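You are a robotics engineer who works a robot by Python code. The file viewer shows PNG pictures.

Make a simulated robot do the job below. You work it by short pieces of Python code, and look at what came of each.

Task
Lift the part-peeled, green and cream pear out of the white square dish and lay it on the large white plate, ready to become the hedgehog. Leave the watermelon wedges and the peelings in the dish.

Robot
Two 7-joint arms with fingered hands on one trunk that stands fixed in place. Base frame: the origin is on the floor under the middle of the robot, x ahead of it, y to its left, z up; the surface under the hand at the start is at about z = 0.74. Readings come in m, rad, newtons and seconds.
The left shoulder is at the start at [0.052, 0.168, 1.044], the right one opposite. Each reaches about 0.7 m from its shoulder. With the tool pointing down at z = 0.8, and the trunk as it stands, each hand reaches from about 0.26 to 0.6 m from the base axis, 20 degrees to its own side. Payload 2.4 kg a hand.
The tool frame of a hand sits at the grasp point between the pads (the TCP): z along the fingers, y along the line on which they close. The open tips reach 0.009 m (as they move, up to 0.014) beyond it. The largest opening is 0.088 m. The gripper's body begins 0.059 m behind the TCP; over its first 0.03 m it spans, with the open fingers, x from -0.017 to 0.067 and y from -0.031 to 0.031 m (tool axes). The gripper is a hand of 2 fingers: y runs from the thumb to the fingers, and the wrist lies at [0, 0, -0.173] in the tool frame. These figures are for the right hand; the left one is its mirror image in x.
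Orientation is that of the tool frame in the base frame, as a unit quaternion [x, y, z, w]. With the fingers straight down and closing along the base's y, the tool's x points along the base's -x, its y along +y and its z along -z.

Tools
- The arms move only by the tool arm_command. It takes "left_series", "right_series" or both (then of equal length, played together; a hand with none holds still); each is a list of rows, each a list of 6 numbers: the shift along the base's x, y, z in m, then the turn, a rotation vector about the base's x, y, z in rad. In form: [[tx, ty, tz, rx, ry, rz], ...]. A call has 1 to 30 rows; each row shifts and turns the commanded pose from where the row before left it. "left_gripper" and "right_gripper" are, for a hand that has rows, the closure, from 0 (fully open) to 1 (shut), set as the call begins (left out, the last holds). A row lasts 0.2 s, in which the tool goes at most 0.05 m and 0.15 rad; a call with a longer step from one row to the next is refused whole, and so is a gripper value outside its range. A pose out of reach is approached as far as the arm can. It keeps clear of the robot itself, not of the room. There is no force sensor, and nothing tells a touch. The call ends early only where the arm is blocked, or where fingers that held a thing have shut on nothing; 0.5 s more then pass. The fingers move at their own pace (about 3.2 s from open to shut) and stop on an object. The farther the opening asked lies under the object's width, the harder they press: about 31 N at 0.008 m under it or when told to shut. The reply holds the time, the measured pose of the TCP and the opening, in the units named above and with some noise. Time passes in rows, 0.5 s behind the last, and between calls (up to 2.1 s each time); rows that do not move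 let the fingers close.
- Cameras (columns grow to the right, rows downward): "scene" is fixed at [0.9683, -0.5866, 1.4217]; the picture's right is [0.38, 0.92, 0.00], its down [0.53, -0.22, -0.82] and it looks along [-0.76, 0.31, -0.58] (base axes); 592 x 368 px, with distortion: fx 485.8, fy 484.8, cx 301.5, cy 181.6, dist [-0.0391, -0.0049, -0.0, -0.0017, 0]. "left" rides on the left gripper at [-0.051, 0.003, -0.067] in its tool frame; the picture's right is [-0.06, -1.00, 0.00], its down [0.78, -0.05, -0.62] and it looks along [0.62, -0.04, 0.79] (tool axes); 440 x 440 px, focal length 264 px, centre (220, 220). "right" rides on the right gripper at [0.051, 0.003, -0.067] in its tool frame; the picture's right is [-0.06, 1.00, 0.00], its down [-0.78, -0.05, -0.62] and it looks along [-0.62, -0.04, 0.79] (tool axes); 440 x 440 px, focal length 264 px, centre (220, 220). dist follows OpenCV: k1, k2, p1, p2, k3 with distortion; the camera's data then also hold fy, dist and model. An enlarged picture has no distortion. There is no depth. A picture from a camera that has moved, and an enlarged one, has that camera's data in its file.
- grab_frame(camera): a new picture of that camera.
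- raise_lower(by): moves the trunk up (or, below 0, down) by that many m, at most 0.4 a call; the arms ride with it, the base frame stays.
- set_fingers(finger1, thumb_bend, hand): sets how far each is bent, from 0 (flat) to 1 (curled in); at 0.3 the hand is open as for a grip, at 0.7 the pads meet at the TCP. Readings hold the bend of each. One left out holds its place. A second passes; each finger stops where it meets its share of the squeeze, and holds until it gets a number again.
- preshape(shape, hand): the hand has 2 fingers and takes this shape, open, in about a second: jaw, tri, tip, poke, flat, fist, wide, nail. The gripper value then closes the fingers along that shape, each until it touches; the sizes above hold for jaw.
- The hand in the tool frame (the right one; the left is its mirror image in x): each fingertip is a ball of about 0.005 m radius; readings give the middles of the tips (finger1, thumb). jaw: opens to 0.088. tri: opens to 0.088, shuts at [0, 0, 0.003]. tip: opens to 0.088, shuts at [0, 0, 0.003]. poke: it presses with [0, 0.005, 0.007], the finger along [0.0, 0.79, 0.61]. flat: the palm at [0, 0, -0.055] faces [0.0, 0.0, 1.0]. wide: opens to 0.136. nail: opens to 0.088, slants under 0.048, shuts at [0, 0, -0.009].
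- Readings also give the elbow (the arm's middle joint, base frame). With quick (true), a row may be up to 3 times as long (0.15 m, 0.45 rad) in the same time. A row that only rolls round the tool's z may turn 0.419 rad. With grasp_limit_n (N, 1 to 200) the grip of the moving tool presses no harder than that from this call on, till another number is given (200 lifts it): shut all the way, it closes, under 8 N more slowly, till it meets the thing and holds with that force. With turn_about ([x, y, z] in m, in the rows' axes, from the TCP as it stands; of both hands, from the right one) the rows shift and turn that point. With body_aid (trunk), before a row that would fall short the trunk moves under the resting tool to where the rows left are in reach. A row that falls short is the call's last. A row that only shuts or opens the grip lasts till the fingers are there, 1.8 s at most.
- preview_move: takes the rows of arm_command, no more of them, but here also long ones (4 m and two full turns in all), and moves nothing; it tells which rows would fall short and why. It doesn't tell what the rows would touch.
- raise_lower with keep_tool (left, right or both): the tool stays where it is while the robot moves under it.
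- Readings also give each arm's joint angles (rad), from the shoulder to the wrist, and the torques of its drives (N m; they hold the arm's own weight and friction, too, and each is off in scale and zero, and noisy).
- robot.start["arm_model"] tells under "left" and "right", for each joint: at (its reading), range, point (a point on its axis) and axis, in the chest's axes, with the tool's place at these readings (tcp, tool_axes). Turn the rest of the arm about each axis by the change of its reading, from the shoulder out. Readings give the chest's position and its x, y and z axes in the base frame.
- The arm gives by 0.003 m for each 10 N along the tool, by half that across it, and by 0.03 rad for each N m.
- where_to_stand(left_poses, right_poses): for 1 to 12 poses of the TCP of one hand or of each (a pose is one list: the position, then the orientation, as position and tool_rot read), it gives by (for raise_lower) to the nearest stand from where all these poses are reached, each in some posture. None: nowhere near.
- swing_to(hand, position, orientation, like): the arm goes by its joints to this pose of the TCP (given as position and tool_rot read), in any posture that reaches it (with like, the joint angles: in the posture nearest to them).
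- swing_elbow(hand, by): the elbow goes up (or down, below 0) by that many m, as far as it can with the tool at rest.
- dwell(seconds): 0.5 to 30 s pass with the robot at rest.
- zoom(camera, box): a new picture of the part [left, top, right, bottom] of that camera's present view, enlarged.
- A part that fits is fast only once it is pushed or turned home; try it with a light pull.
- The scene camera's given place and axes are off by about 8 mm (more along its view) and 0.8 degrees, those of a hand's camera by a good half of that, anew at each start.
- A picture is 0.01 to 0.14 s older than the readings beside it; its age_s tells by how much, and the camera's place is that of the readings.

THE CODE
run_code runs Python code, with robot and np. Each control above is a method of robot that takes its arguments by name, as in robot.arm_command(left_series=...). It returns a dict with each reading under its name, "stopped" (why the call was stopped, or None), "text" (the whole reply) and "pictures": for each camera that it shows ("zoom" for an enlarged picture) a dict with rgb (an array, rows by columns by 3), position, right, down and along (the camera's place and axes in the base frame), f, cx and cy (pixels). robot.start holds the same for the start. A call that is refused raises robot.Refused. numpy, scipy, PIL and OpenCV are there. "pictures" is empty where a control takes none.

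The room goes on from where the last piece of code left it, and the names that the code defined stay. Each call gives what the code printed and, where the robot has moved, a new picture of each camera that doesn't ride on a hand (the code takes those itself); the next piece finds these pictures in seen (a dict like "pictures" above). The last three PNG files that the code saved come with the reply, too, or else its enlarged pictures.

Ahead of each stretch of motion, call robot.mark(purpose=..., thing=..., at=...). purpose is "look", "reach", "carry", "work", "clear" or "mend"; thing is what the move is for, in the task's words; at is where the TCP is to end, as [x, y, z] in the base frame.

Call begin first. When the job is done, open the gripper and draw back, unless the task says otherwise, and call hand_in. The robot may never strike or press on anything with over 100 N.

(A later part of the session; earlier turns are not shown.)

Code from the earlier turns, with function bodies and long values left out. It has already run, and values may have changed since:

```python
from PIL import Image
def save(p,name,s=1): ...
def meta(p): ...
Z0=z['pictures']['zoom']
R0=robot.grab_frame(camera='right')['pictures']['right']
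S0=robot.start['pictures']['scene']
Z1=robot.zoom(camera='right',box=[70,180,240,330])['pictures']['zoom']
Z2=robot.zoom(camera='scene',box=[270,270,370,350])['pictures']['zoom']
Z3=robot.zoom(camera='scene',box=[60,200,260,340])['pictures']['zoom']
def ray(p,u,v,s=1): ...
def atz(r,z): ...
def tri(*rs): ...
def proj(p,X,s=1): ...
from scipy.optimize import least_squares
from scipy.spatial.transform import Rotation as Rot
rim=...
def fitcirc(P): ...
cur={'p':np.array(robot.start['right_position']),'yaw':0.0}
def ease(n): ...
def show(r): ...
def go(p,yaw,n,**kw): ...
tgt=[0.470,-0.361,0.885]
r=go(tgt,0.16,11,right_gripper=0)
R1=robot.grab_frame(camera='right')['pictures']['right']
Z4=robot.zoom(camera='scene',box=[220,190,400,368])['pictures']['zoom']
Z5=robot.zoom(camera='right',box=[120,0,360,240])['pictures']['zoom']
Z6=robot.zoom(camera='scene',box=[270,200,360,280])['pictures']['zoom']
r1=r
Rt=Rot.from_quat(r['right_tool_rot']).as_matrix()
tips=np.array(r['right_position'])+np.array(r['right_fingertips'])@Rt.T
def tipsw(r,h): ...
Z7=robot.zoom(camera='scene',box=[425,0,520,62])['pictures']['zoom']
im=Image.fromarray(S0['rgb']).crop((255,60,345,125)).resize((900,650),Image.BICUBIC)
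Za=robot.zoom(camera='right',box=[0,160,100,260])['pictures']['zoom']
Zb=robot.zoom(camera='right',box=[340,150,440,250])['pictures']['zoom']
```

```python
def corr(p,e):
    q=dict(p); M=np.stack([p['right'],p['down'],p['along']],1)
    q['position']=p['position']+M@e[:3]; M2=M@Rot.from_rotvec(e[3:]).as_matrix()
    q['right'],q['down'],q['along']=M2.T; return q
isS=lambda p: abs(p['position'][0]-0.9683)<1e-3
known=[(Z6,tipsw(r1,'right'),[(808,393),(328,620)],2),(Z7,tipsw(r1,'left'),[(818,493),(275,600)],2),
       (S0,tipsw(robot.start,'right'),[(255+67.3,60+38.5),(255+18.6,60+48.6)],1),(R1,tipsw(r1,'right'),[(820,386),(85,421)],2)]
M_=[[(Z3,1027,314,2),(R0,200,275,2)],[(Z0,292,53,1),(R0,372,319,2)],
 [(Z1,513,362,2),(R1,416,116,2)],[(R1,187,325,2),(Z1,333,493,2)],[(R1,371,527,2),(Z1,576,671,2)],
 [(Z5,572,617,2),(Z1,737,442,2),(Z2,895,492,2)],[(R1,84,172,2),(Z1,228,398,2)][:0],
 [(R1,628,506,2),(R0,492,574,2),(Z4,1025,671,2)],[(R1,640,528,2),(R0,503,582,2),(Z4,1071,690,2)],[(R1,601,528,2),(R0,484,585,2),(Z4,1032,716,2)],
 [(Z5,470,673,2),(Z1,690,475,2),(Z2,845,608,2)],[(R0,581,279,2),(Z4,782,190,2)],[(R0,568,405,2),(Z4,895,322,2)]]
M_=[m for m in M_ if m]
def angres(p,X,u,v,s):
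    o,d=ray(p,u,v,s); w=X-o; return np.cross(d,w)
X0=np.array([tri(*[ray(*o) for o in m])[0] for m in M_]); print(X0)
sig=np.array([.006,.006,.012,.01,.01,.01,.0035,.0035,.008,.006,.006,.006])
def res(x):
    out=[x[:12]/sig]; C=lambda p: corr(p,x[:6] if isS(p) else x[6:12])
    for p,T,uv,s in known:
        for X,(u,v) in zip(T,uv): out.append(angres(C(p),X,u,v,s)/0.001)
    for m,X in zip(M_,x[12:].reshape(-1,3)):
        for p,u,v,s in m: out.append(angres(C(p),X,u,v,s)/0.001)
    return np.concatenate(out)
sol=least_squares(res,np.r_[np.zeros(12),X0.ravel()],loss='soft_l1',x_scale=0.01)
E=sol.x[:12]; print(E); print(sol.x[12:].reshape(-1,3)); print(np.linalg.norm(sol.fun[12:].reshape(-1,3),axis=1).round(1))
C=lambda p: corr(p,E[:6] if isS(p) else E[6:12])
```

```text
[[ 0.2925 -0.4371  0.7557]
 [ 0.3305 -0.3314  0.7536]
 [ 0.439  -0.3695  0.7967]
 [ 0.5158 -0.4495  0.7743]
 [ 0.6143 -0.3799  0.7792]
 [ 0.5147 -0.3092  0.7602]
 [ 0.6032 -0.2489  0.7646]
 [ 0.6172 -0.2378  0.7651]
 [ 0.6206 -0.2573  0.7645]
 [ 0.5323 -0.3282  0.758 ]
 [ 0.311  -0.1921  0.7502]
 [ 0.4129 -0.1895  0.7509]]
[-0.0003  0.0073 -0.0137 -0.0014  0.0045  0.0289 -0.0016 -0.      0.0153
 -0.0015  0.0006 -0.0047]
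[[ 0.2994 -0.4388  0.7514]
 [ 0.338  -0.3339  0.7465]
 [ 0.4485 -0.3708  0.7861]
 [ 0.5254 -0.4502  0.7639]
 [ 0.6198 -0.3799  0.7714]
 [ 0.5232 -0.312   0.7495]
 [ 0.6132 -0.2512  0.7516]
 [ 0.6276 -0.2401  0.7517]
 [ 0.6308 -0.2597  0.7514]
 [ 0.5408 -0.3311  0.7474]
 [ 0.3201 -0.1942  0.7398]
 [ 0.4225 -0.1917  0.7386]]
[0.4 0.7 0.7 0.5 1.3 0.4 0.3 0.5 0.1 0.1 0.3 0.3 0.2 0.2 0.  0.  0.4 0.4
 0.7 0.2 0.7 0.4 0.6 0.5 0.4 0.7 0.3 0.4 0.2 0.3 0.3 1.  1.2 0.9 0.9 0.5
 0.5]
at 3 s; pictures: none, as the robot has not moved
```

```python
sil=[(Z5,[(360,150),(290,158),(220,195),(172,255),(150,340),(163,420),(188,505),(235,578),(290,628),(335,680),(385,701),(430,680),(462,615),(505,555),(540,460),(551,370),(535,285),(490,212),(430,165)]),
(Z2,[(530,103),(460,120),(395,168),(358,230),(352,290),(375,355),(420,423),(480,477),(560,532),(630,585),(690,620),(740,622),(783,575),(768,495),(742,400),(722,305),(700,230),(660,165),(600,120)]),
(Z1,[(447,400),(460,348),(455,447),(480,485),(530,511),(663,415),(652,380)])]
RS=[ray(C(p),u,v,2) for p,l in sil for u,v in l]
O=np.array([a for a,b in RS]);D=np.array([b for a,b in RS])
from scipy.interpolate import PchipInterpolator
kn=np.linspace(0,1,6); tt=np.linspace(0,1,60)
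def model(x):
    return x[:3]+tt[:,None]*(x[3:6]-x[:3]),PchipInterpolator(kn,x[6:])(tt)
def f(x):
    c,rad=model(x); d=np.linalg.norm(np.cross(c[None]-O[:,None],D[:,None]),axis=2)-rad
    return np.r_[d.min(1),0.05*np.diff(x[6:],2)]
s=least_squares(f,[0.47,-0.365,0.778,0.53,-0.35,0.76,.03,.031,.027,.021,.016,.012],x_scale=0.01)
print(s.x,np.abs(s.fun).max(),s.fun.std()); PX=s.x
c,rad=model(PX); ax=PX[3:6]-PX[:3]; ax/=np.linalg.norm(ax); print('axis',ax,np.degrees(np.arctan2(ax[1],ax[0])),'widest',c[rad.argmax()],rad.max(),'lowest',(c[:,2]-rad)[::6])
g=np.random.rand(200000,3)*[.14,.1,.1]+[.42,-.41,.73]; ins=np.zeros(len(g),bool)
for a,b in zip(c,rad): ins|=np.linalg.norm(g-a,axis=1)<b
print('com',g[ins].mean(0),'vol cc',ins.mean()*.14*.01*1e6)
for z in (0.78,0.785,0.79,0.795):
    print(z)
    for nm,p,l,s_ in [('scene',Z2,[(200,48),(840,93)],2),('r1 outer',Z5,[(388,2),(810,402)],2),('r0 outer',Z1,[(290,220),(770,397)],2),('r0 inner',Z1,[(290,243),(760,412)],2)]:
        a,b=[atz(ray(C(p),*q,s_),z)[:2] for q in l]; d=(b-a)/np.linalg.norm(b-a); n=np.array([d[1],-d[0]]); print('  ',nm,a,b,n,round((np.array([0.47,-0.315])-a)@n,4))
for z in (0.76,0.765,0.77):
    print(z,fitcirc(np.array([atz(ray(C(Z3),*q,2),z) for q in rim])), fitcirc(np.array([atz(ray(C(R0),*q,2),z) for q in [(2,10),(60,75),(105,138),(135,210),(147,275),(135,330),(95,375),(20,391)]])))
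inner=[(343,410),(370,325),(450,250),(560,195),(680,182),(790,205),(850,260),(868,320),(830,405),(740,480),(640,522),(530,537),(420,510),(360,465)]
for z in (0.74,0.745,0.75): print('floor',z,fitcirc(np.array([atz(ray(C(Z3),*q,2),z) for q in inner])))
```

```text
[ 0.4725 -0.3643  0.7797  0.5284 -0.353   0.7597  0.0315  0.0299  0.0256
  0.0205  0.0167  0.0126] 0.001103754259618242 0.0004383440729610058
axis [ 0.9249  0.1868 -0.3311] 11.417621315509487 widest [ 0.4725 -0.3643  0.7797] 0.03149234188155037 lowest [0.7483 0.7468 0.7458 0.7457 0.7462 0.7468 0.7473 0.7472 0.747  0.747 ]
com [ 0.4834 -0.3622  0.7759] vol cc 186.93500000000003
0.78
   scene [ 0.3938 -0.3981] [ 0.4564 -0.29  ] [ 0.8653 -0.5013] 0.0243
   r1 outer [ 0.4252 -0.3641] [ 0.4675 -0.2909] [ 0.8656 -0.5008] 0.0142
   r0 outer [ 0.3982 -0.4247] [ 0.4725 -0.2972] [ 0.8641 -0.5034] 0.0068
   r0 inner [ 0.4061 -0.4269] [ 0.4787 -0.3007] [ 0.8668 -0.4986] -0.0004
0.785
   scene [ 0.3984 -0.3997] [ 0.4605 -0.2923] [ 0.8653 -0.5013] 0.0196
   r1 outer [ 0.4253 -0.3641] [ 0.4663 -0.2933] [ 0.8656 -0.5008] 0.0141
   r0 outer [ 0.3946 -0.4222] [ 0.4676 -0.2969] [ 0.8641 -0.5034] 0.0111
   r0 inner [ 0.4024 -0.4244] [ 0.4737 -0.3003] [ 0.8668 -0.4986] 0.0041
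0.79
   scene [ 0.4029 -0.4012] [ 0.4646 -0.2947] [ 0.8653 -0.5013] 0.0148
   r1 outer [ 0.4254 -0.3642] [ 0.4651 -0.2956] [ 0.8656 -0.5008] 0.0139
   r0 outer [ 0.391  -0.4198] [ 0.4628 -0.2966] [ 0.8641 -0.5034] 0.0155
   r0 inner [ 0.3986 -0.4219] [ 0.4688 -0.2999] [ 0.8668 -0.4986] 0.0086
0.795
   scene [ 0.4075 -0.4027] [ 0.4687 -0.297 ] [ 0.8653 -0.5013] 0.0101
   r1 outer [ 0.4256 -0.3643] [ 0.464  -0.2979] [ 0.8656 -0.5008] 0.0138
   r0 outer [ 0.3874 -0.4173] [ 0.458  -0.2962] [ 0.8641 -0.5034] 0.0198
   r0 inner [ 0.3949 -0.4194] [ 0.4639 -0.2995] [ 0.8668 -0.4986] 0.013
0.76 (array([ 0.2375, -0.5841,  0.1282]), np.float64(0.0024932108571001643)) (array([ 0.2452, -0.5865,  0.1287]), np.float64(0.0007437883646579935))
0.765 (array([ 0.2431, -0.5841,  0.1273]), np.float64(0.002474425538964209)) (array([ 0.2442, -0.5816,  0.1267]), np.float64(0.0007321625982544266))
0.77 (array([ 0.2487, -0.5842,  0.1263]), np.float64(0.0024556402200299476)) (array([ 0.2432, -0.5768,  0.1247]), np.float64(0.0007205368305579912))
floor 0.74 (array([ 0.2371, -0.5847,  0.094 ]), np.float64(0.002721209853988965))
floor 0.745 (array([ 0.2426, -0.5848,  0.0933]), np.float64(0.0027013065115759904))
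floor 0.75 (array([ 0.248 , -0.5849,  0.0926]), np.float64(0.0026814031690745865))
at 3 s; pictures: none, as the robot has not moved
```

```python
tgt=[0.480,-0.3632,0.7765]
robot.mark(purpose='reach',thing='part-peeled pear',at=tgt)
r=go(tgt,0.16,8,right_gripper=0.114)
R2=robot.grab_frame(camera='right')['pictures']['right']; save(R2,'r2.png',2)
Z8=robot.zoom(camera='scene',box=[250,250,380,360])['pictures']['zoom']; save(Z8,'z8.png',2)
print(tipsw(r,'right'))
```

```text
{'stopped': None, 'time': 5.5, 'right_position': [0.4796, -0.3646, 0.7767], 'right_tool_rot': [-0.081, 0.997, 0.001, 0.0], 'right_finger_gap': 0.0768, 'right_bend': [0.35, 0.35], 'right_fingertips': [[-0.0007, 0.0439, 0.0028], [-0.0008, -0.045, 0.0027]], 'right_joint angles': [-1.141, 2.416, 0.461, 1.082, 2.32, -0.951, -1.754], 'right_joint torques': [9.59, 1.26, 2.0, -1.17, -0.05, -0.05, 0.04], 'right_elbow': [0.2615, -0.3393, 1.0818]}
[[ 0.4732 -0.3212  0.774 ]
 [ 0.4877 -0.4089  0.7739]]
at 5 s; pictures: scene, r2.png, z8.png
```

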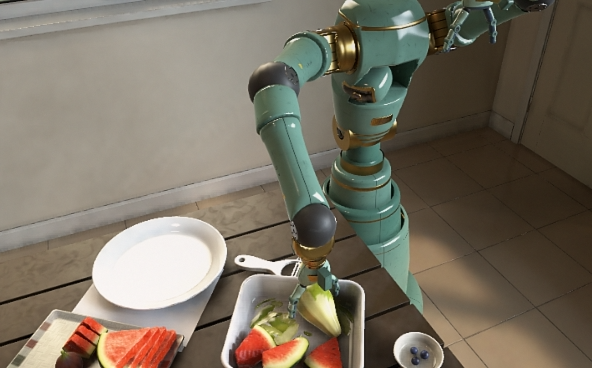

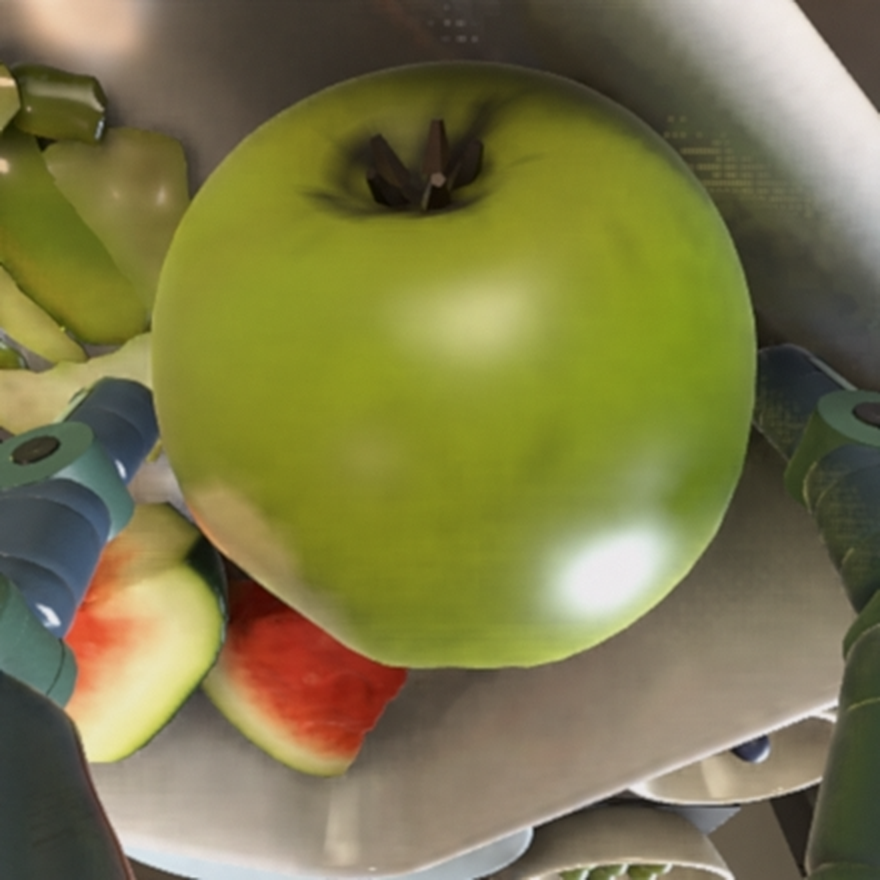

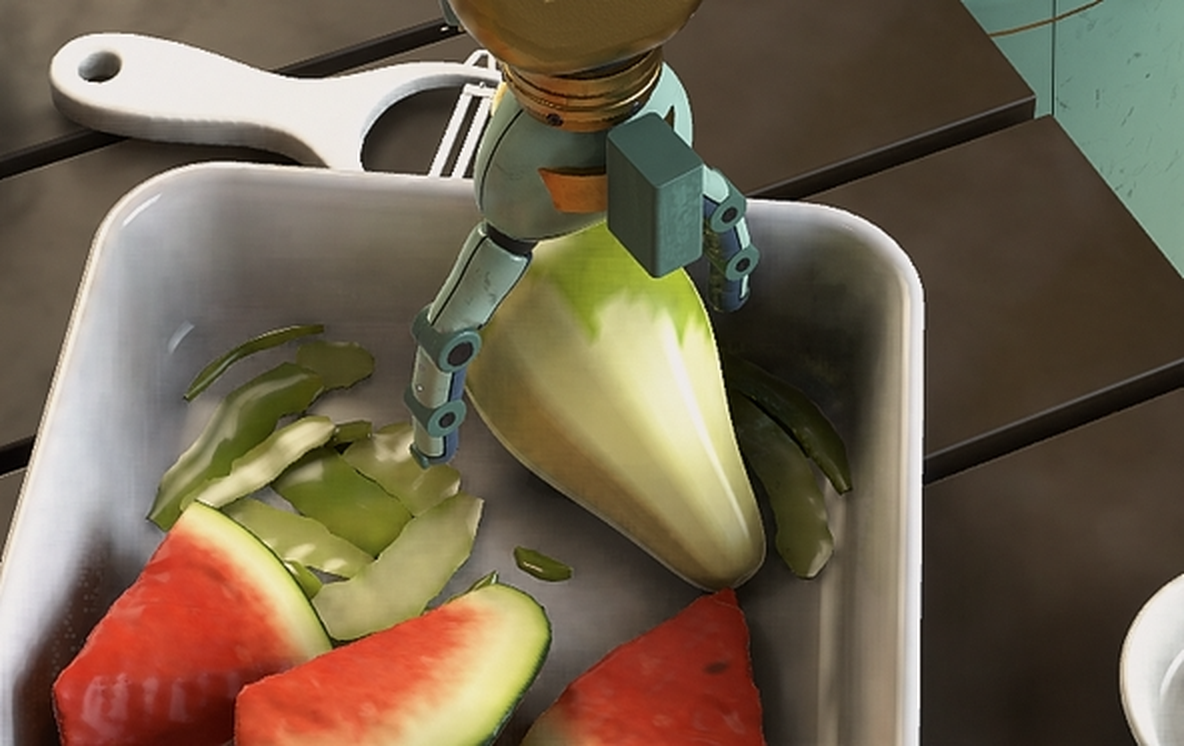

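```python
r=robot.arm_command(right_series=[[0,0,0,0,0,0]],right_gripper=1,grasp_limit_n=14); show(r)
R3=robot.grab_frame(camera='right')['pictures']['right']; save(R3,'r3.png',2)
Z9=robot.zoom(camera='scene',box=[250,250,380,360])['pictures']['zoom']; save(Z9,'z9.png',2)
print(tipsw(r,'right'))
```

```text
{'stopped': None, 'time': 7.2, 'right_position': [0.4795, -0.3649, 0.7767], 'right_tool_rot': [-0.08, 0.997, 0.001, 0.0], 'right_finger_gap': 0.0512, 'right_bend': [0.47, 0.47], 'right_fingertips': [[0.0, 0.0301, 0.0032], [-0.0002, -0.0312, 0.0029]], 'right_joint angles': [-1.143, 2.414, 0.461, 1.082, 2.318, -0.951, -1.754], 'right_joint torques': [9.66, 2.0, 1.88, -1.33, 0.03, -0.02, 0.03], 'right_elbow': [0.2615, -0.3393, 1.0818]}
[[ 0.4747 -0.3352  0.7736]
 [ 0.4847 -0.3957  0.7737]]
at 7 s; pictures: scene, r3.png, z9.png
```

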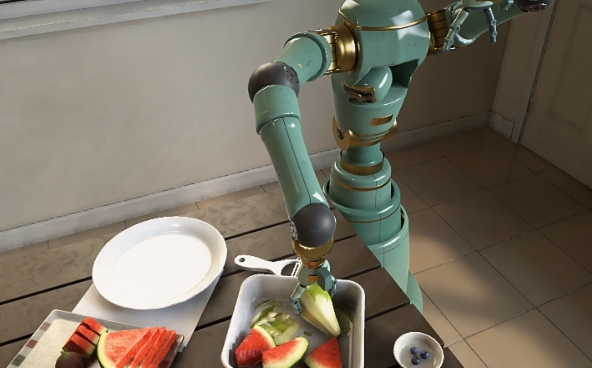

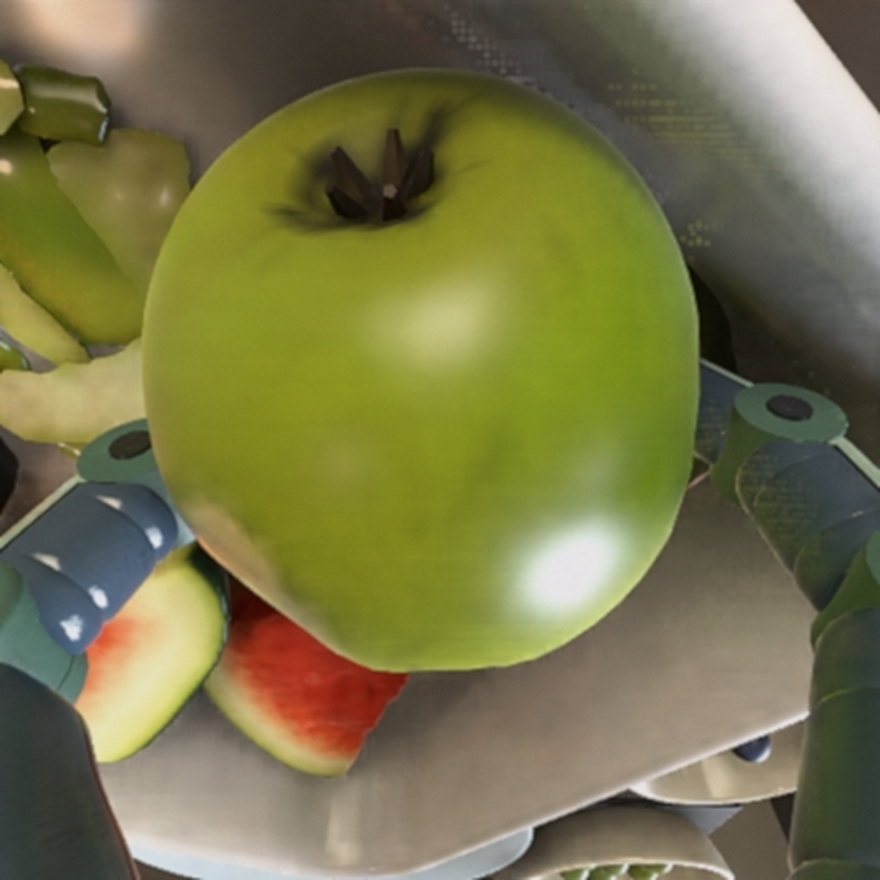

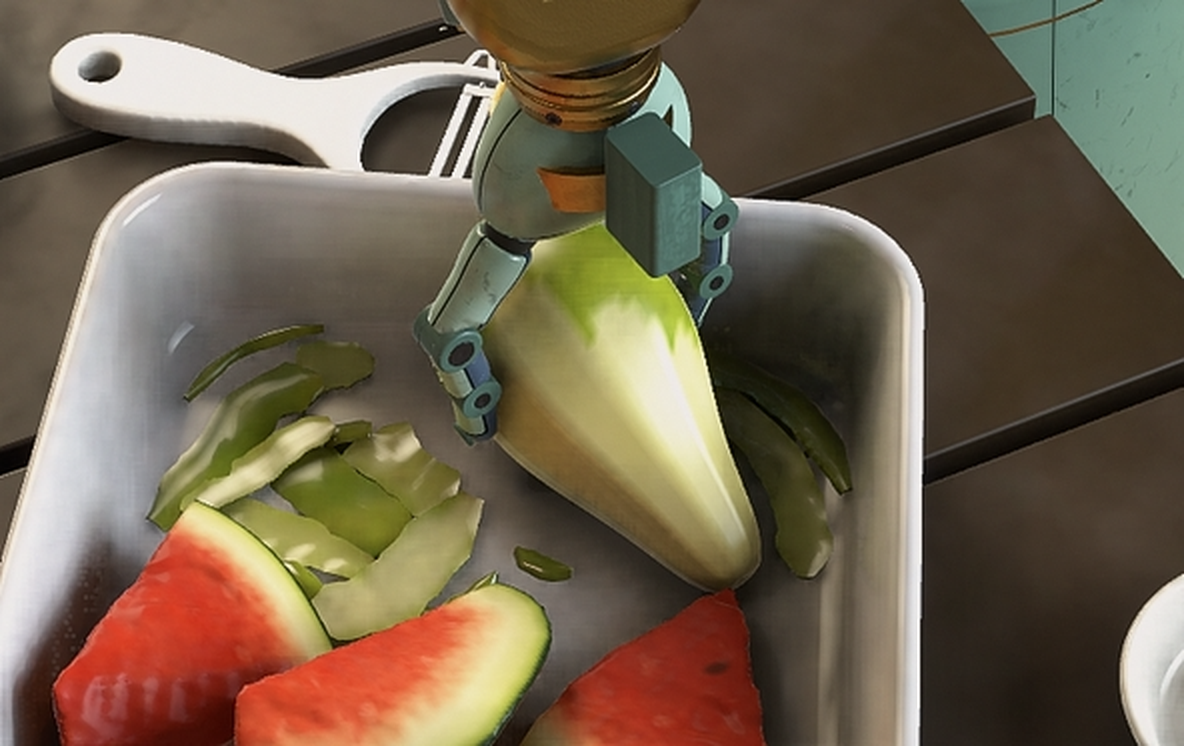

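```python
tgt=[0.480,-0.3632,0.860]
robot.mark(purpose='carry',thing='part-peeled pear',at=tgt)
r=go(tgt,0.16,7)
R4=robot.grab_frame(camera='right')['pictures']['right']; save(R4,'r4.png',2)
Z10=robot.zoom(camera='scene',box=[230,215,390,368])['pictures']['zoom']; save(Z10,'z10.png',2)
print(robot.preview_move(right_series=[[-0.24,-0.215,0,0,0,-0.5],[0,0,-0.085,0,0,0]])['text'])
print(robot.preview_move(right_series=[[-0.24,-0.215,0,0,0,0],[0,0,-0.085,0,0,0]])['text'])
```

```text
{'stopped': None, 'time': 8.9, 'right_position': [0.4812, -0.3626, 0.8622], 'right_tool_rot': [-0.081, 0.997, 0.001, 0.0], 'right_finger_gap': 0.05, 'right_bend': [0.48, 0.47], 'right_fingertips': [[0.0, 0.0301, 0.0032], [-0.0002, -0.0321, 0.0026]], 'right_joint angles': [-0.906, 2.388, 0.452, 1.155, 2.279, -1.133, -1.714], 'right_joint torques': [9.05, 2.69, 2.51, -2.03, -0.02, -0.01, -0.02], 'right_elbow': [0.2431, -0.3429, 1.1265]}
every row is in reach
right fingertips at the last pose, as now bent (base frame): [[0.25, -0.549, 0.772], [0.229, -0.608, 0.773]]
every row is in reach
right fingertips at the last pose, as now bent (base frame): [[0.235, -0.548, 0.772], [0.245, -0.609, 0.773]]
at 9 s; pictures: scene, r4.png, z10.png
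```

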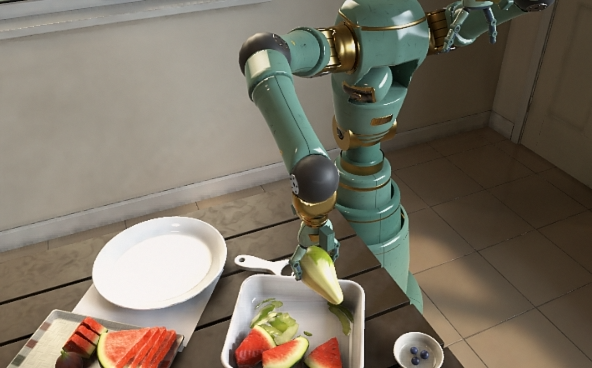

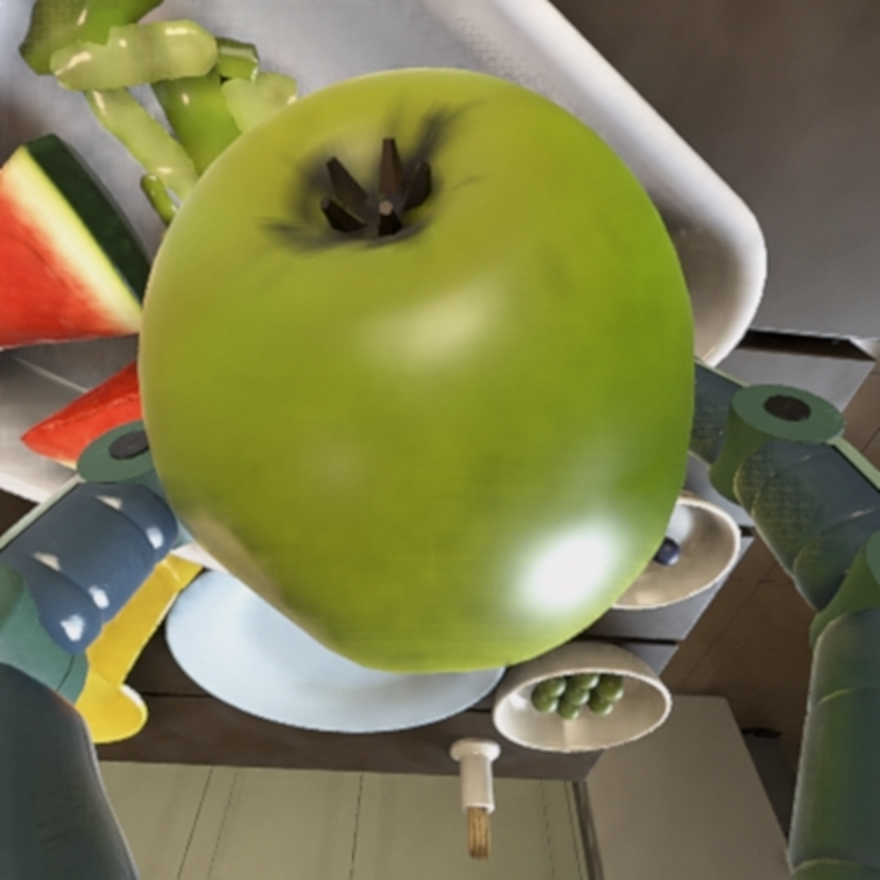

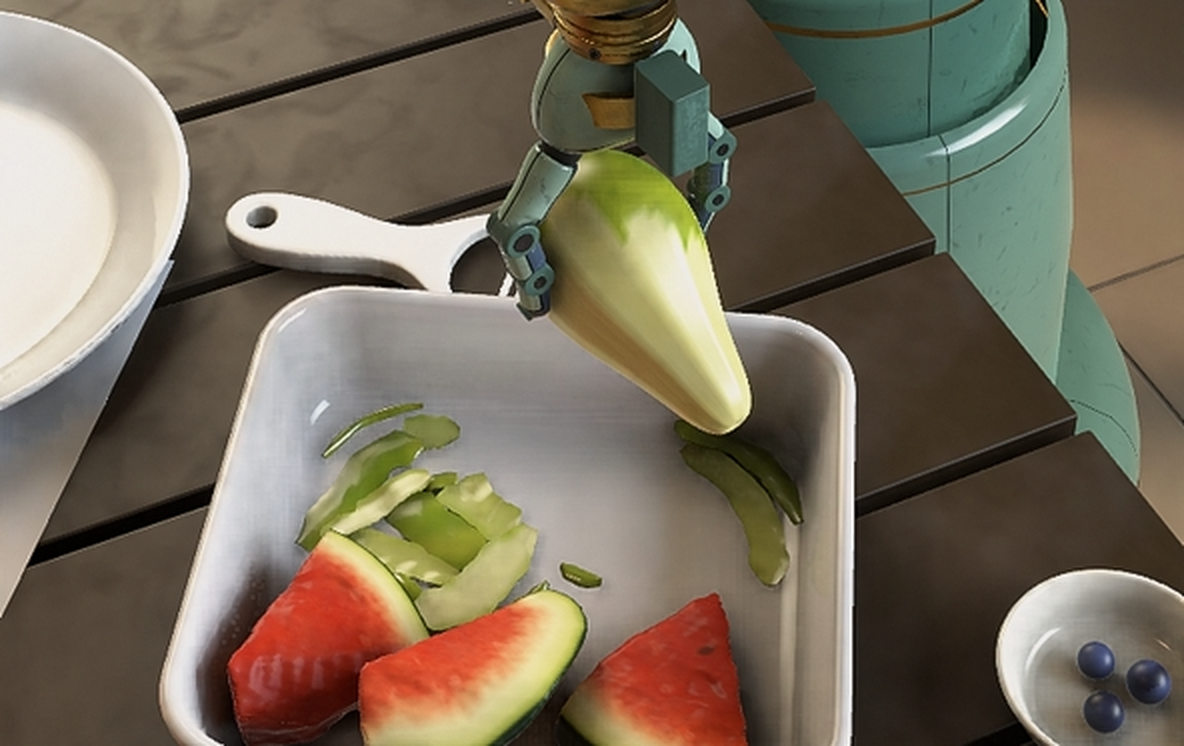

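```python
tgt=np.array([0.235,-0.585,0.7775])
robot.mark(purpose='carry',thing='part-peeled pear to the large white plate',at=tgt.tolist())
N=19; sh=np.r_[ease(14),np.ones(N-14)]; sv=np.r_[np.zeros(9),ease(N-9)]
P=np.c_[cur['p'][0]+sh*(tgt[0]-cur['p'][0]),cur['p'][1]+sh*(tgt[1]-cur['p'][1]),cur['p'][2]+sv*(tgt[2]-cur['p'][2])]
rows=np.c_[np.diff(P,axis=0),np.zeros((N,3))].tolist()
r=robot.arm_command(right_series=rows); cur['p']=tgt; show(r)
R5=robot.grab_frame(camera='right')['pictures']['right']; save(R5,'r5.png',2)
Z11=robot.zoom(camera='scene',box=[100,215,220,305])['pictures']['zoom']; save(Z11,'z11.png',2)
```

```text
{'stopped': 'stopped in row 19 (right hand): the held thing left the tool; the commanded pose is now the measured one', 'time': 12.9, 'right_position': [0.2328, -0.5838, 0.7795], 'right_tool_rot': [-0.081, 0.997, -0.001, -0.002], 'right_finger_gap': 0.0116, 'right_bend': [0.76, 0.64], 'right_fingertips': [[0.0, 0.0002, -0.002], [-0.0006, -0.0081, 0.0]], 'right_joint angles': [0.312, 1.754, -0.881, 1.206, 2.046, -1.014, -2.332], 'right_joint torques': [1.57, 10.22, 1.85, -1.03, -0.1, -0.08, 0.07], 'right_elbow': [0.0636, -0.4384, 1.0763]}
at 13 s; pictures: scene, r5.png, z11.png
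```

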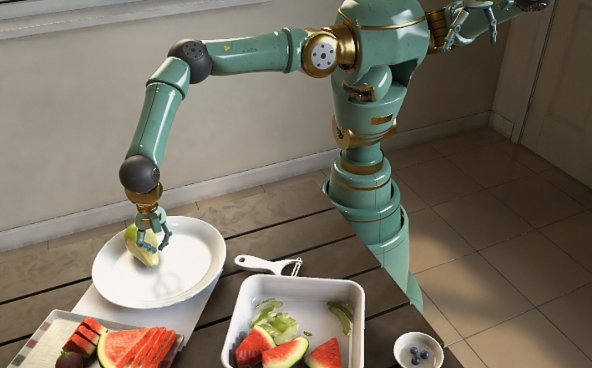

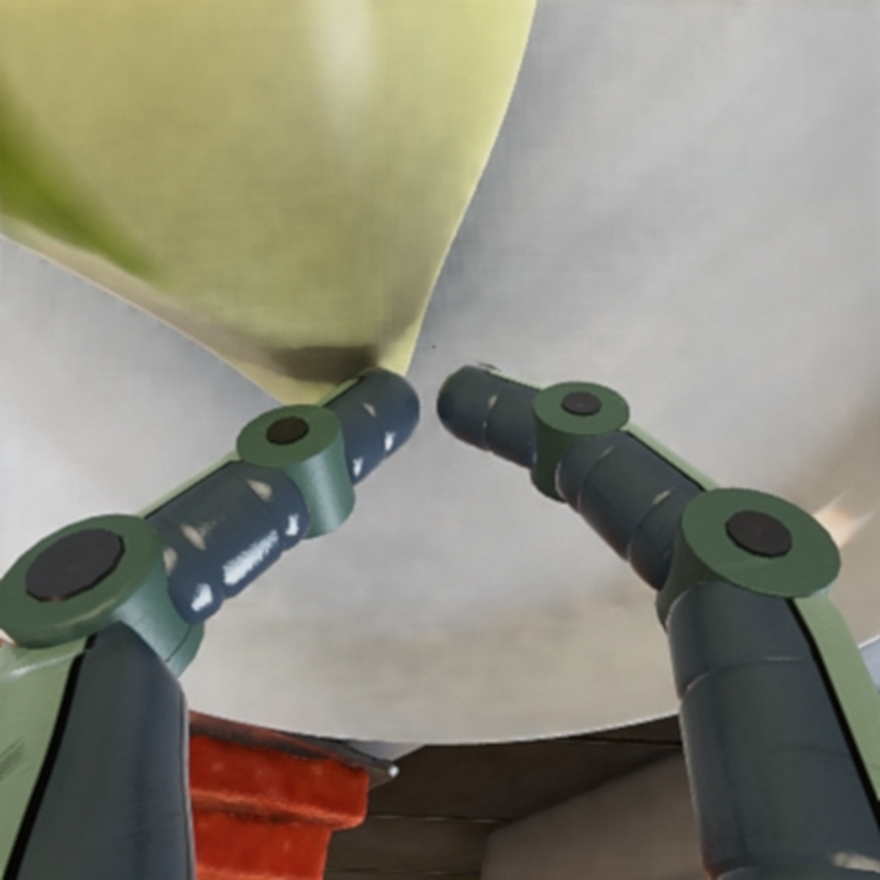

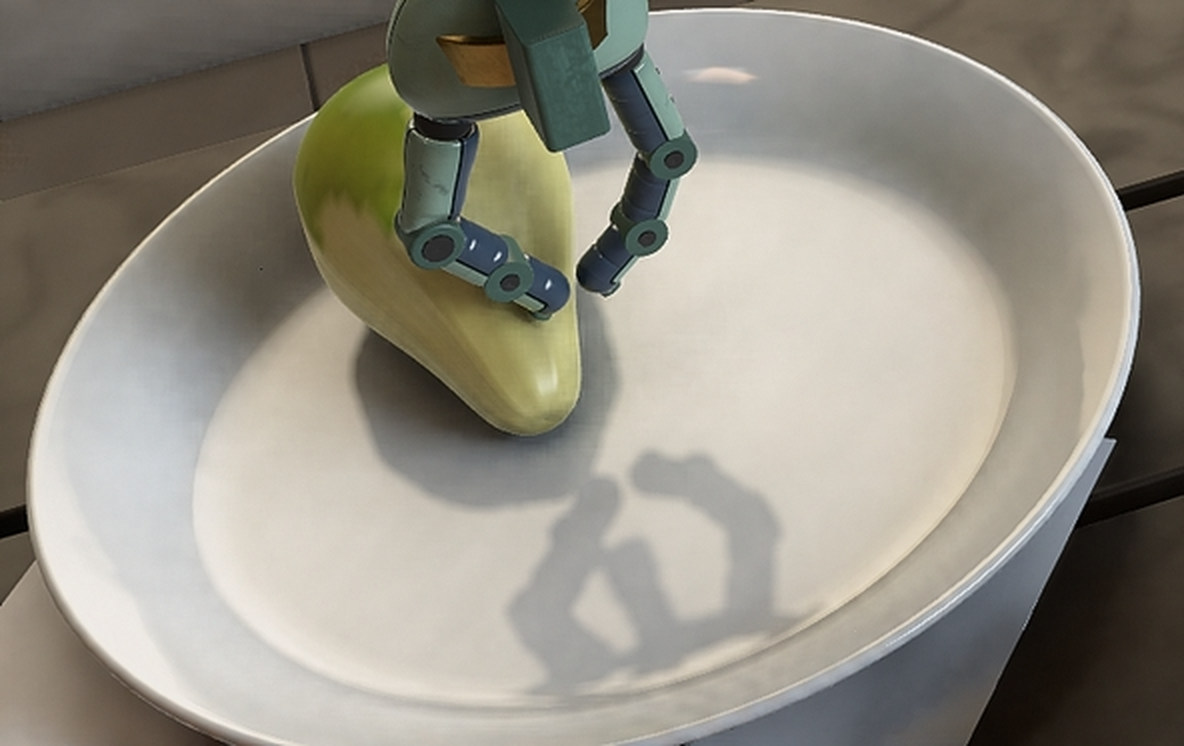

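```python
print(r['text'])
Z12=robot.zoom(camera='scene',box=[60,200,260,340])['pictures']['zoom']; save(Z12,'z12.png',2)
Lp=np.linalg.norm(PX[3:6]-PX[:3])
def fitpose(sil,x0):
    RS=[ray(C(p),u,v,2) for p,l in sil for u,v in l]
    O=np.array([a for a,b in RS]);D=np.array([b for a,b in RS])
    def m(x):
        a=np.array([np.cos(x[3])*np.cos(x[4]),np.sin(x[3])*np.cos(x[4]),np.sin(x[4])]); return model(np.r_[x[:3],x[:3]+Lp*a,PX[6:]])
    def f(x):
        c,rad=m(x); return (np.linalg.norm(np.cross(c[None]-O[:,None],D[:,None]),axis=2)-rad).min(1)
    s=least_squares(f,x0,x_scale=[.01,.01,.01,.1,.1]); c,rad=m(s.x)
    print(s.x,'res',np.abs(s.fun).max(),'neck',c[-1],'lowest',(c[:,2]-rad)[::10],'bulb from centre',np.hypot(c[0,0]-0.2437,c[0,1]+0.584)); return s.x,c,rad
x,c,rad=fitpose([(Z11,[(385,65),(335,92),(303,135),(294,185),(308,250),(345,312),(410,357),(470,408),(525,435),(570,415),(581,370),(573,200),(560,150)]),(R5,[(535,5),(510,100),(470,205),(432,290),(412,355),(280,400),(190,335),(100,285),(5,237)])],[0.18,-0.61,0.78,0.1,-0.33])
for t in tipsw(r,'right'): print(t,(np.linalg.norm(c-t,axis=1)-rad).min())
```

```text
time: 12.9
left_position: [0.3584, -0.0141, 1.1368]
left_tool_rot: [-0.001, 1.0, 0.001, 0.0]
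left_finger_gap: 0.0881
left_shape: jaw
left_bend: [0.3, 0.3]
left_fingertips: [[0.0003, 0.049, 0.0029], [-0.0001, -0.0498, 0.003]]
left_joint angles: [2.257, 0.197, -1.314, 1.342, 2.068, -2.011, 2.901]
left_joint torques: [7.25, 1.6, 2.66, -1.38, 0.05, 0.02, 0.09]
left_elbow: [0.2809, 0.1986, 1.1969]
right_position: [0.2328, -0.5838, 0.7795]
right_tool_rot: [-0.081, 0.997, -0.001, -0.002]
right_finger_gap: 0.0116
right_shape: jaw
right_bend: [0.76, 0.64]
right_fingertips: [[0.0, 0.0002, -0.002], [-0.0006, -0.0081, 0.0]]
right_joint angles: [0.312, 1.754, -0.881, 1.206, 2.046, -1.014, -2.332]
right_joint torques: [1.57, 10.22, 1.85, -1.03, -0.1, -0.08, 0.07]
right_elbow: [0.0636, -0.4384, 1.0763]
right joints allow a turn about the tool's z of: [5.585, -0.698]
trunk travel left (down, up): [-0.275, 0.574]
chest position: [0.0361, -0.0019, 1.0465]
chest axes: [[0.9911, 0.0003, -0.1328], [0.0, 1.0, 0.0019], [0.1328, -0.0019, 0.9911]]
stopped in row 19 (right hand): the held thing left the tool; the commanded pose is now the measured one
[ 0.179  -0.6127  0.7765  0.1789 -0.3267] res 0.0008993235940788213 neck [ 0.2354 -0.6025  0.757 ] lowest [0.745  0.7429 0.7428 0.7438 0.7444 0.7442] bulb from centre 0.07071855064954441
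[ 0.2328 -0.5836  0.7815] 0.013508989920647314
[ 0.2347 -0.5917  0.7795] 0.008104341487626003
at 13 s; pictures: z12.png
```

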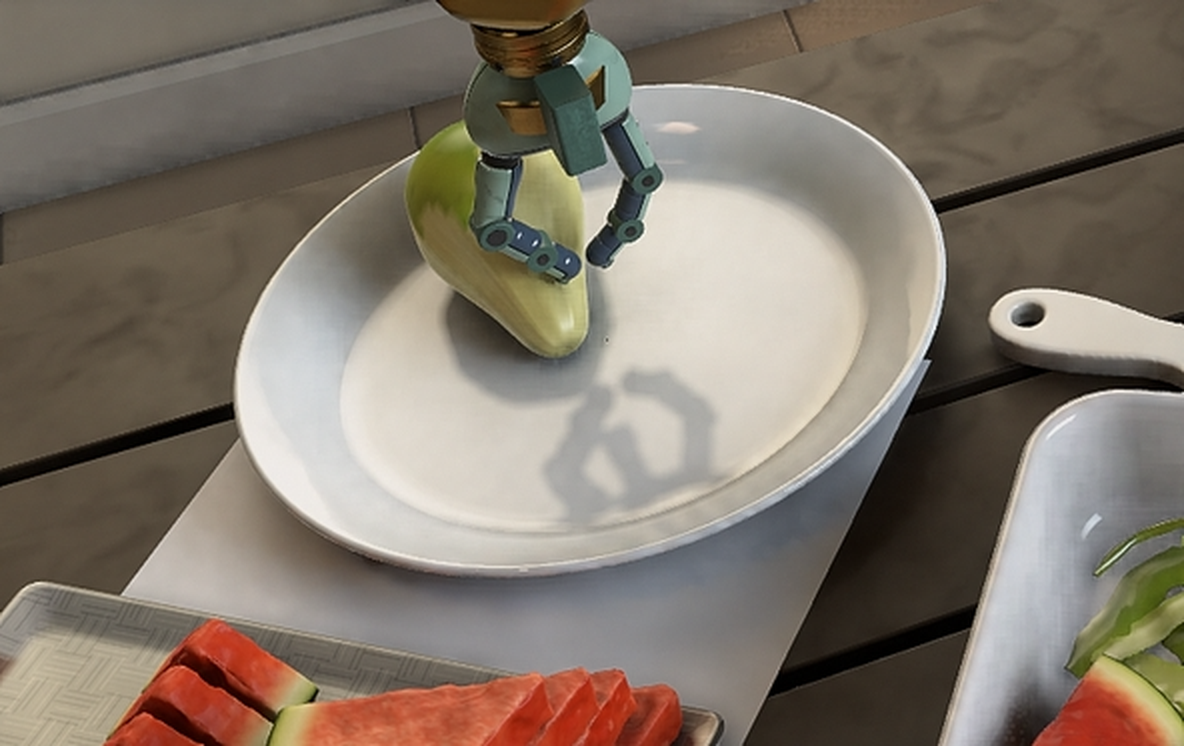

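```python
cur['p']=np.array(r['right_position'])
tgt=np.array([0.181,-0.6123,0.827])
print(robot.preview_move(right_series=[[*(tgt-cur['p']),0,0,0],[0,0,-0.057,0,0,0]])['text'])
def path(tgt,sh,sv,**kw):
    P=cur['p']+np.c_[sh,sh,sv]*(tgt-cur['p'])
    r=robot.arm_command(right_series=np.c_[np.diff(P,axis=0),np.zeros((len(P)-1,3))].tolist(),**kw); cur['p']=np.array(tgt); show(r); return r
robot.mark(purpose='mend',thing='part-peeled pear',at=tgt.tolist())
r=path(tgt,np.r_[0,0,ease(9)],np.r_[ease(6),np.ones(5)],right_gripper=0.05)
R6=robot.grab_frame(camera='right')['pictures']['right']; save(R6,'r6.png',2)
Z13=robot.zoom(camera='scene',box=[85,190,205,285])['pictures']['zoom']; save(Z13,'z13.png',2)
```

```text
every row is in reach
right fingertips at the last pose, as now bent (base frame): [[0.181, -0.607, 0.767], [0.183, -0.62, 0.768]]
{'stopped': None, 'time': 15.7, 'right_position': [0.1816, -0.6127, 0.8283], 'right_tool_rot': [-0.081, 0.997, -0.001, -0.002], 'right_finger_gap': 0.0833, 'right_bend': [0.32, 0.32], 'right_fingertips': [[0.0003, 0.047, 0.0032], [-0.0001, -0.0473, 0.0028]], 'right_joint angles': [0.456, 1.915, -1.127, 1.19, 2.25, -1.042, -2.55], 'right_joint torques': [1.54, 10.28, 1.94, -1.45, 0.04, 0.05, -0.03], 'right_elbow': [0.0399, -0.4292, 1.1129]}
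at 16 s; pictures: scene, r6.png, z13.png
```

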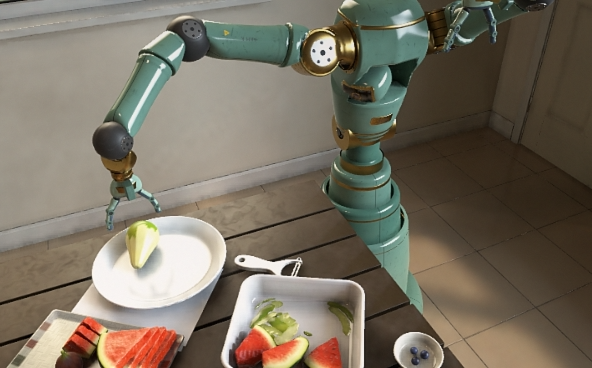

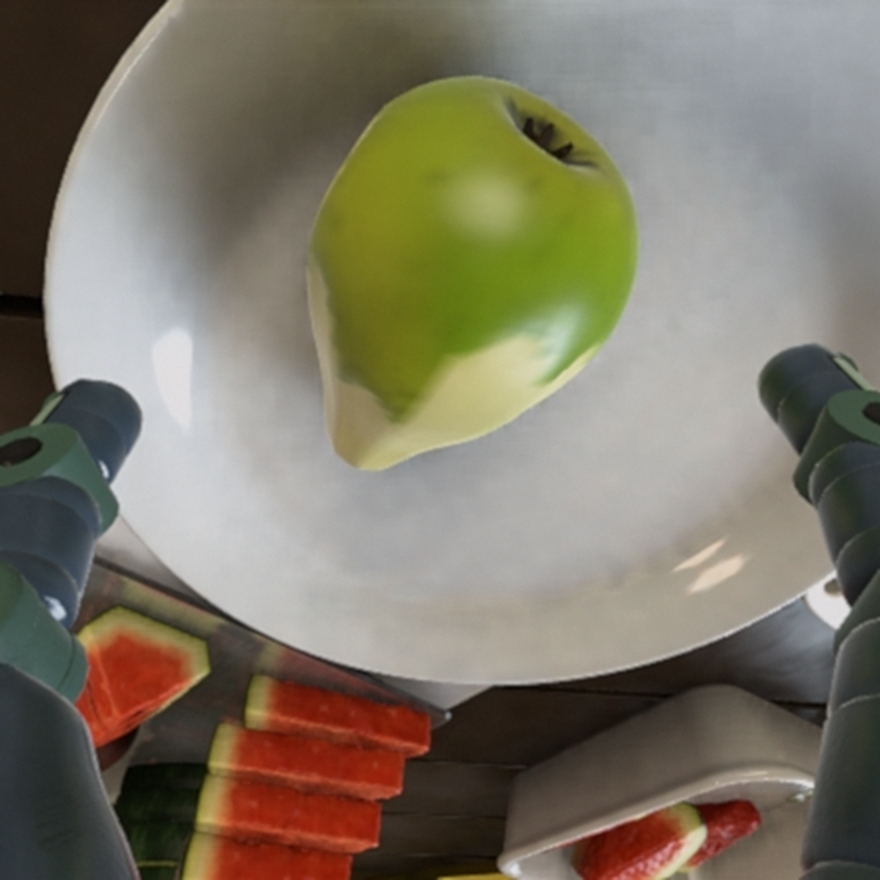

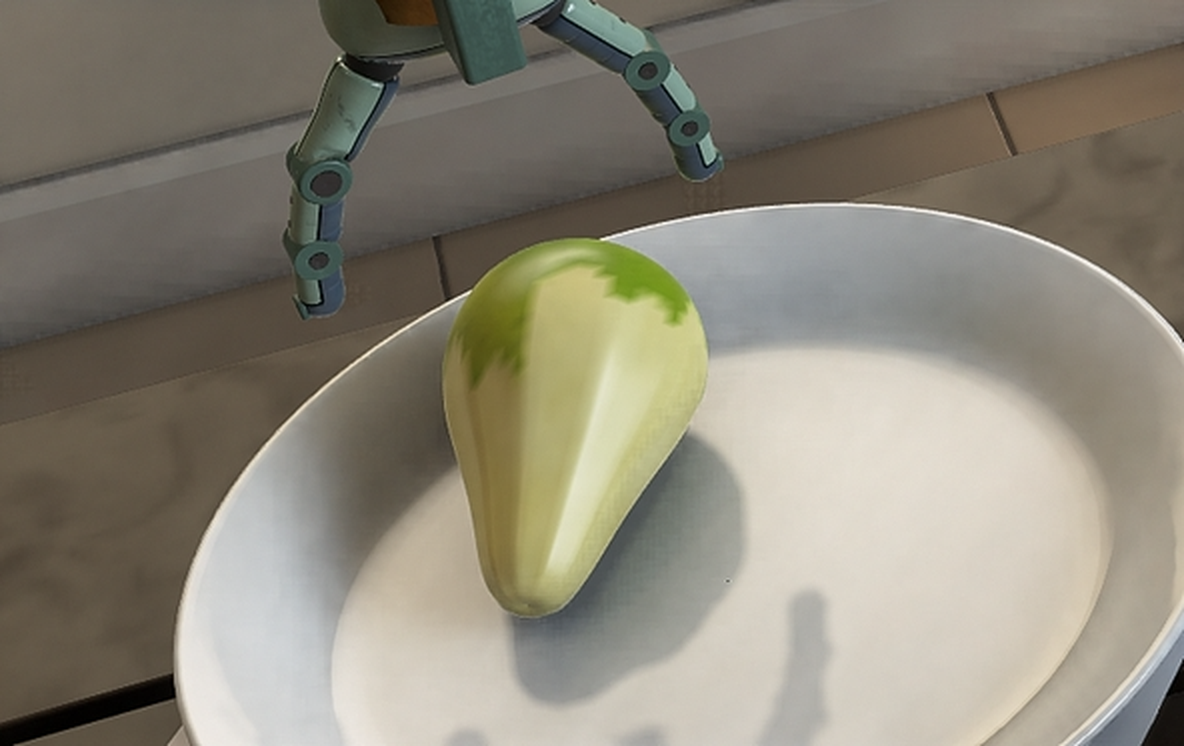

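```python
R7=robot.grab_frame(camera='right')['pictures']['right']; save(R7,'r7.png',2)
Z14=robot.zoom(camera='scene',box=[85,190,205,285])['pictures']['zoom']; save(Z14,'z14.png',2)
x,c,rad=fitpose([(Z13,[(575,238),(520,250),(475,288),(448,340),(445,400),(465,480),(480,560),(495,600),(530,617),(565,607),(600,555),(650,475),(695,405),(708,355),(690,295),(640,253)]),(R6,[(470,76),(410,88),(370,125),(330,190),(308,260),(314,340),(326,420),(340,457),(372,470),(440,447),(510,422),(590,360),(630,290),(636,225),(610,160),(550,103)])],[0.18,-0.61,0.78,-0.3,-0.33])
print(r['text'])
```

```text
[ 0.1777 -0.6072  0.7765 -0.3618 -0.2456] res 0.002234027130153901 neck [ 0.2326 -0.628   0.7618] lowest [0.745  0.7438 0.7444 0.7463 0.7476 0.7482] bulb from centre 0.07000103827965456
time: 15.7
left_position: [0.3584, -0.0142, 1.1368]
left_tool_rot: [-0.001, 1.0, 0.001, -0.001]
left_finger_gap: 0.0881
left_shape: jaw
left_bend: [0.3, 0.3]
left_fingertips: [[0.0003, 0.049, 0.0029], [-0.0001, -0.0498, 0.003]]
left_joint angles: [2.257, 0.197, -1.314, 1.34, 2.068, -2.011, 2.901]
left_joint torques: [7.15, 1.48, 2.68, -1.38, 0.06, 0.01, 0.07]
left_elbow: [0.2809, 0.1986, 1.1969]
right_position: [0.1816, -0.6127, 0.8283]
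right_tool_rot: [-0.081, 0.997, -0.001, -0.002]
right_finger_gap: 0.0833
right_shape: jaw
right_bend: [0.32, 0.32]
right_fingertips: [[0.0003, 0.047, 0.0032], [-0.0001, -0.0473, 0.0028]]
right_joint angles: [0.456, 1.915, -1.127, 1.19, 2.25, -1.042, -2.55]
right_joint torques: [1.54, 10.28, 1.94, -1.45, 0.04, 0.05, -0.03]
right_elbow: [0.0399, -0.4292, 1.1129]
right joints allow a turn about the tool's z of: [5.76, -0.524]
trunk travel left (down, up): [-0.275, 0.574]
chest position: [0.0359, -0.0021, 1.0465]
chest axes: [[0.9912, 0.0003, -0.1325], [0.0, 1.0, 0.0021], [0.1325, -0.0021, 0.9912]]
at 16 s; pictures: r7.png, z14.png
```

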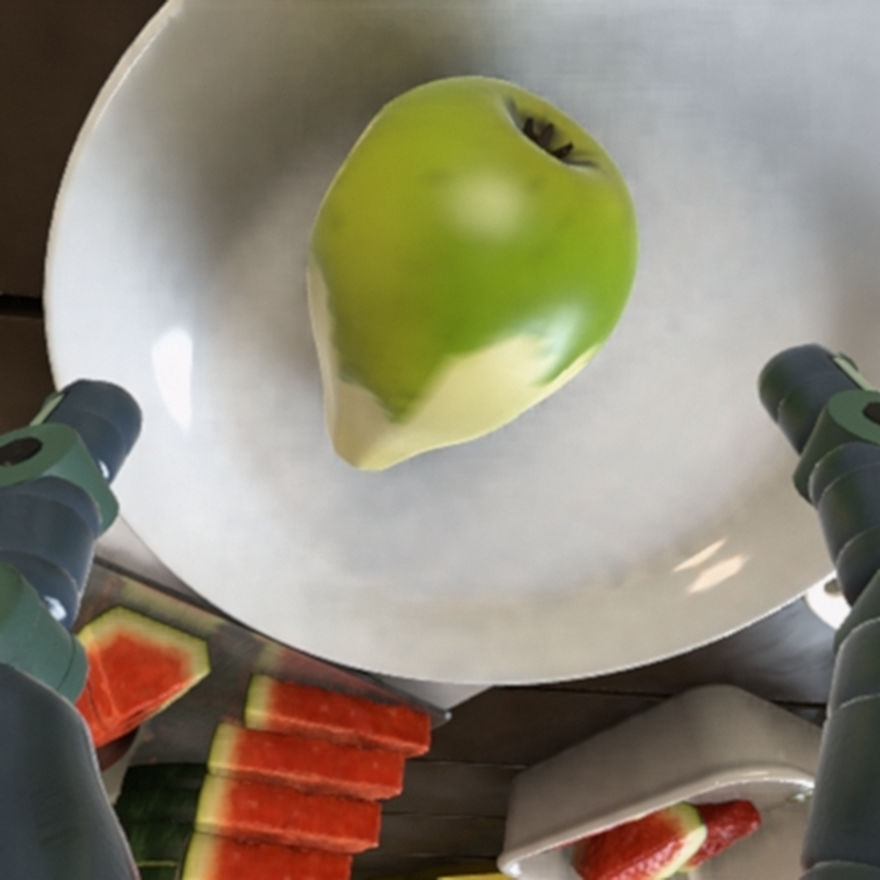

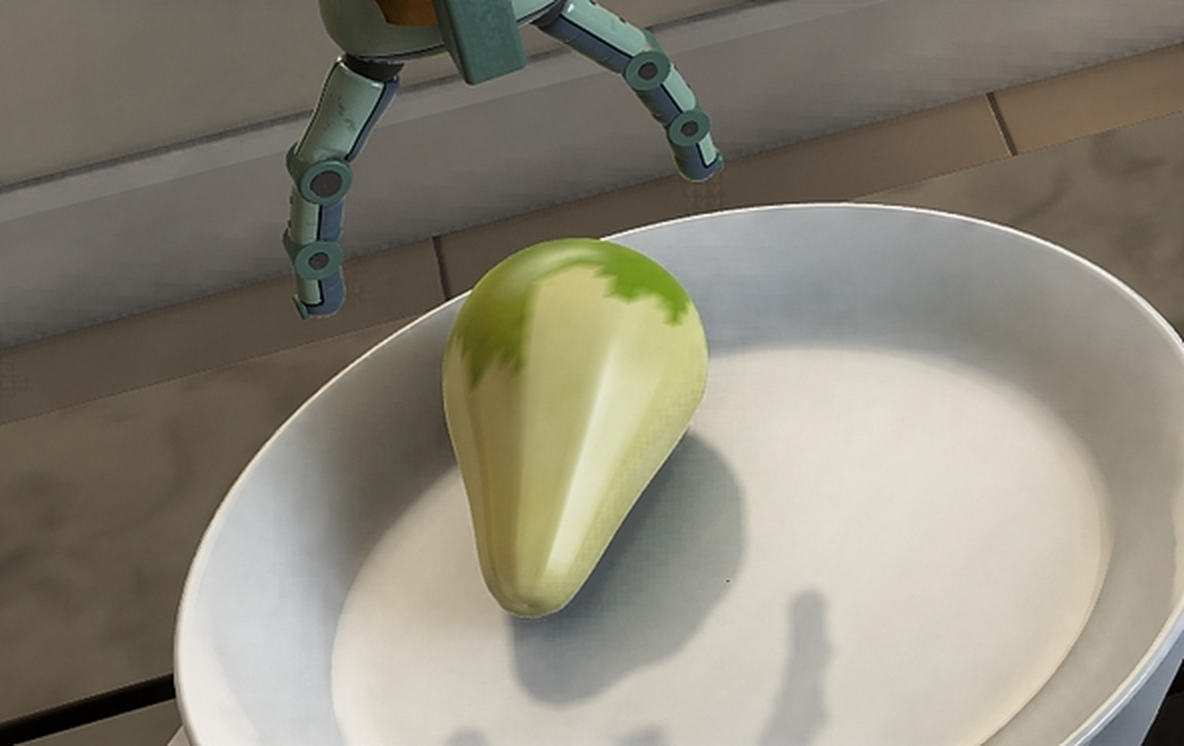

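```python
print([atz(ray(C(R6),*q,2),0.783) for q in [(345,165),(612,330)]])
tgt=np.array([0.178,-0.6070,0.7705])
robot.mark(purpose='mend',thing='part-peeled pear',at=tgt.tolist())
N=9; sh=np.r_[ease(7),1,1]; sv=ease(N)
P=cur['p']+np.c_[sh,sh,sv]*(tgt-cur['p']); Y=sh*(-0.37-cur['yaw'])
rows=np.c_[np.diff(P,axis=0),np.zeros((N,2)),np.diff(Y)].tolist()
pv=robot.preview_move(right_series=rows)['text']; print(pv)
if 'every row is in reach' in pv:
    r=robot.arm_command(right_series=rows); cur['p']=tgt; cur['yaw']=-0.37; show(r)
    R8=robot.grab_frame(camera='right')['pictures']['right']; save(R8,'r8.png',2)
    Z15=robot.zoom(camera='scene',box=[85,190,205,285])['pictures']['zoom']; save(Z15,'z15.png',2)
```

```text
[array([ 0.1613, -0.6327,  0.783 ]), array([ 0.1864, -0.5783,  0.783 ])]
every row is in reach
right fingertips at the last pose, as now bent (base frame): [[0.196, -0.563, 0.768], [0.162, -0.652, 0.768]]
{'stopped': None, 'time': 17.7, 'right_position': [0.1788, -0.6078, 0.7711], 'right_tool_rot': [0.183, 0.983, -0.003, -0.005], 'right_finger_gap': 0.0833, 'right_bend': [0.32, 0.32], 'right_fingertips': [[0.0003, 0.047, 0.0032], [-0.0001, -0.0473, 0.0028]], 'right_joint angles': [0.379, 1.808, -1.164, 1.157, 2.274, -0.913, -2.035], 'right_joint torques': [0.82, 9.68, 2.25, -1.22, -0.06, 0.05, 0.04], 'right_elbow': [0.0532, -0.4347, 1.0837]}
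at 18 s; pictures: scene, r8.png, z15.png
```

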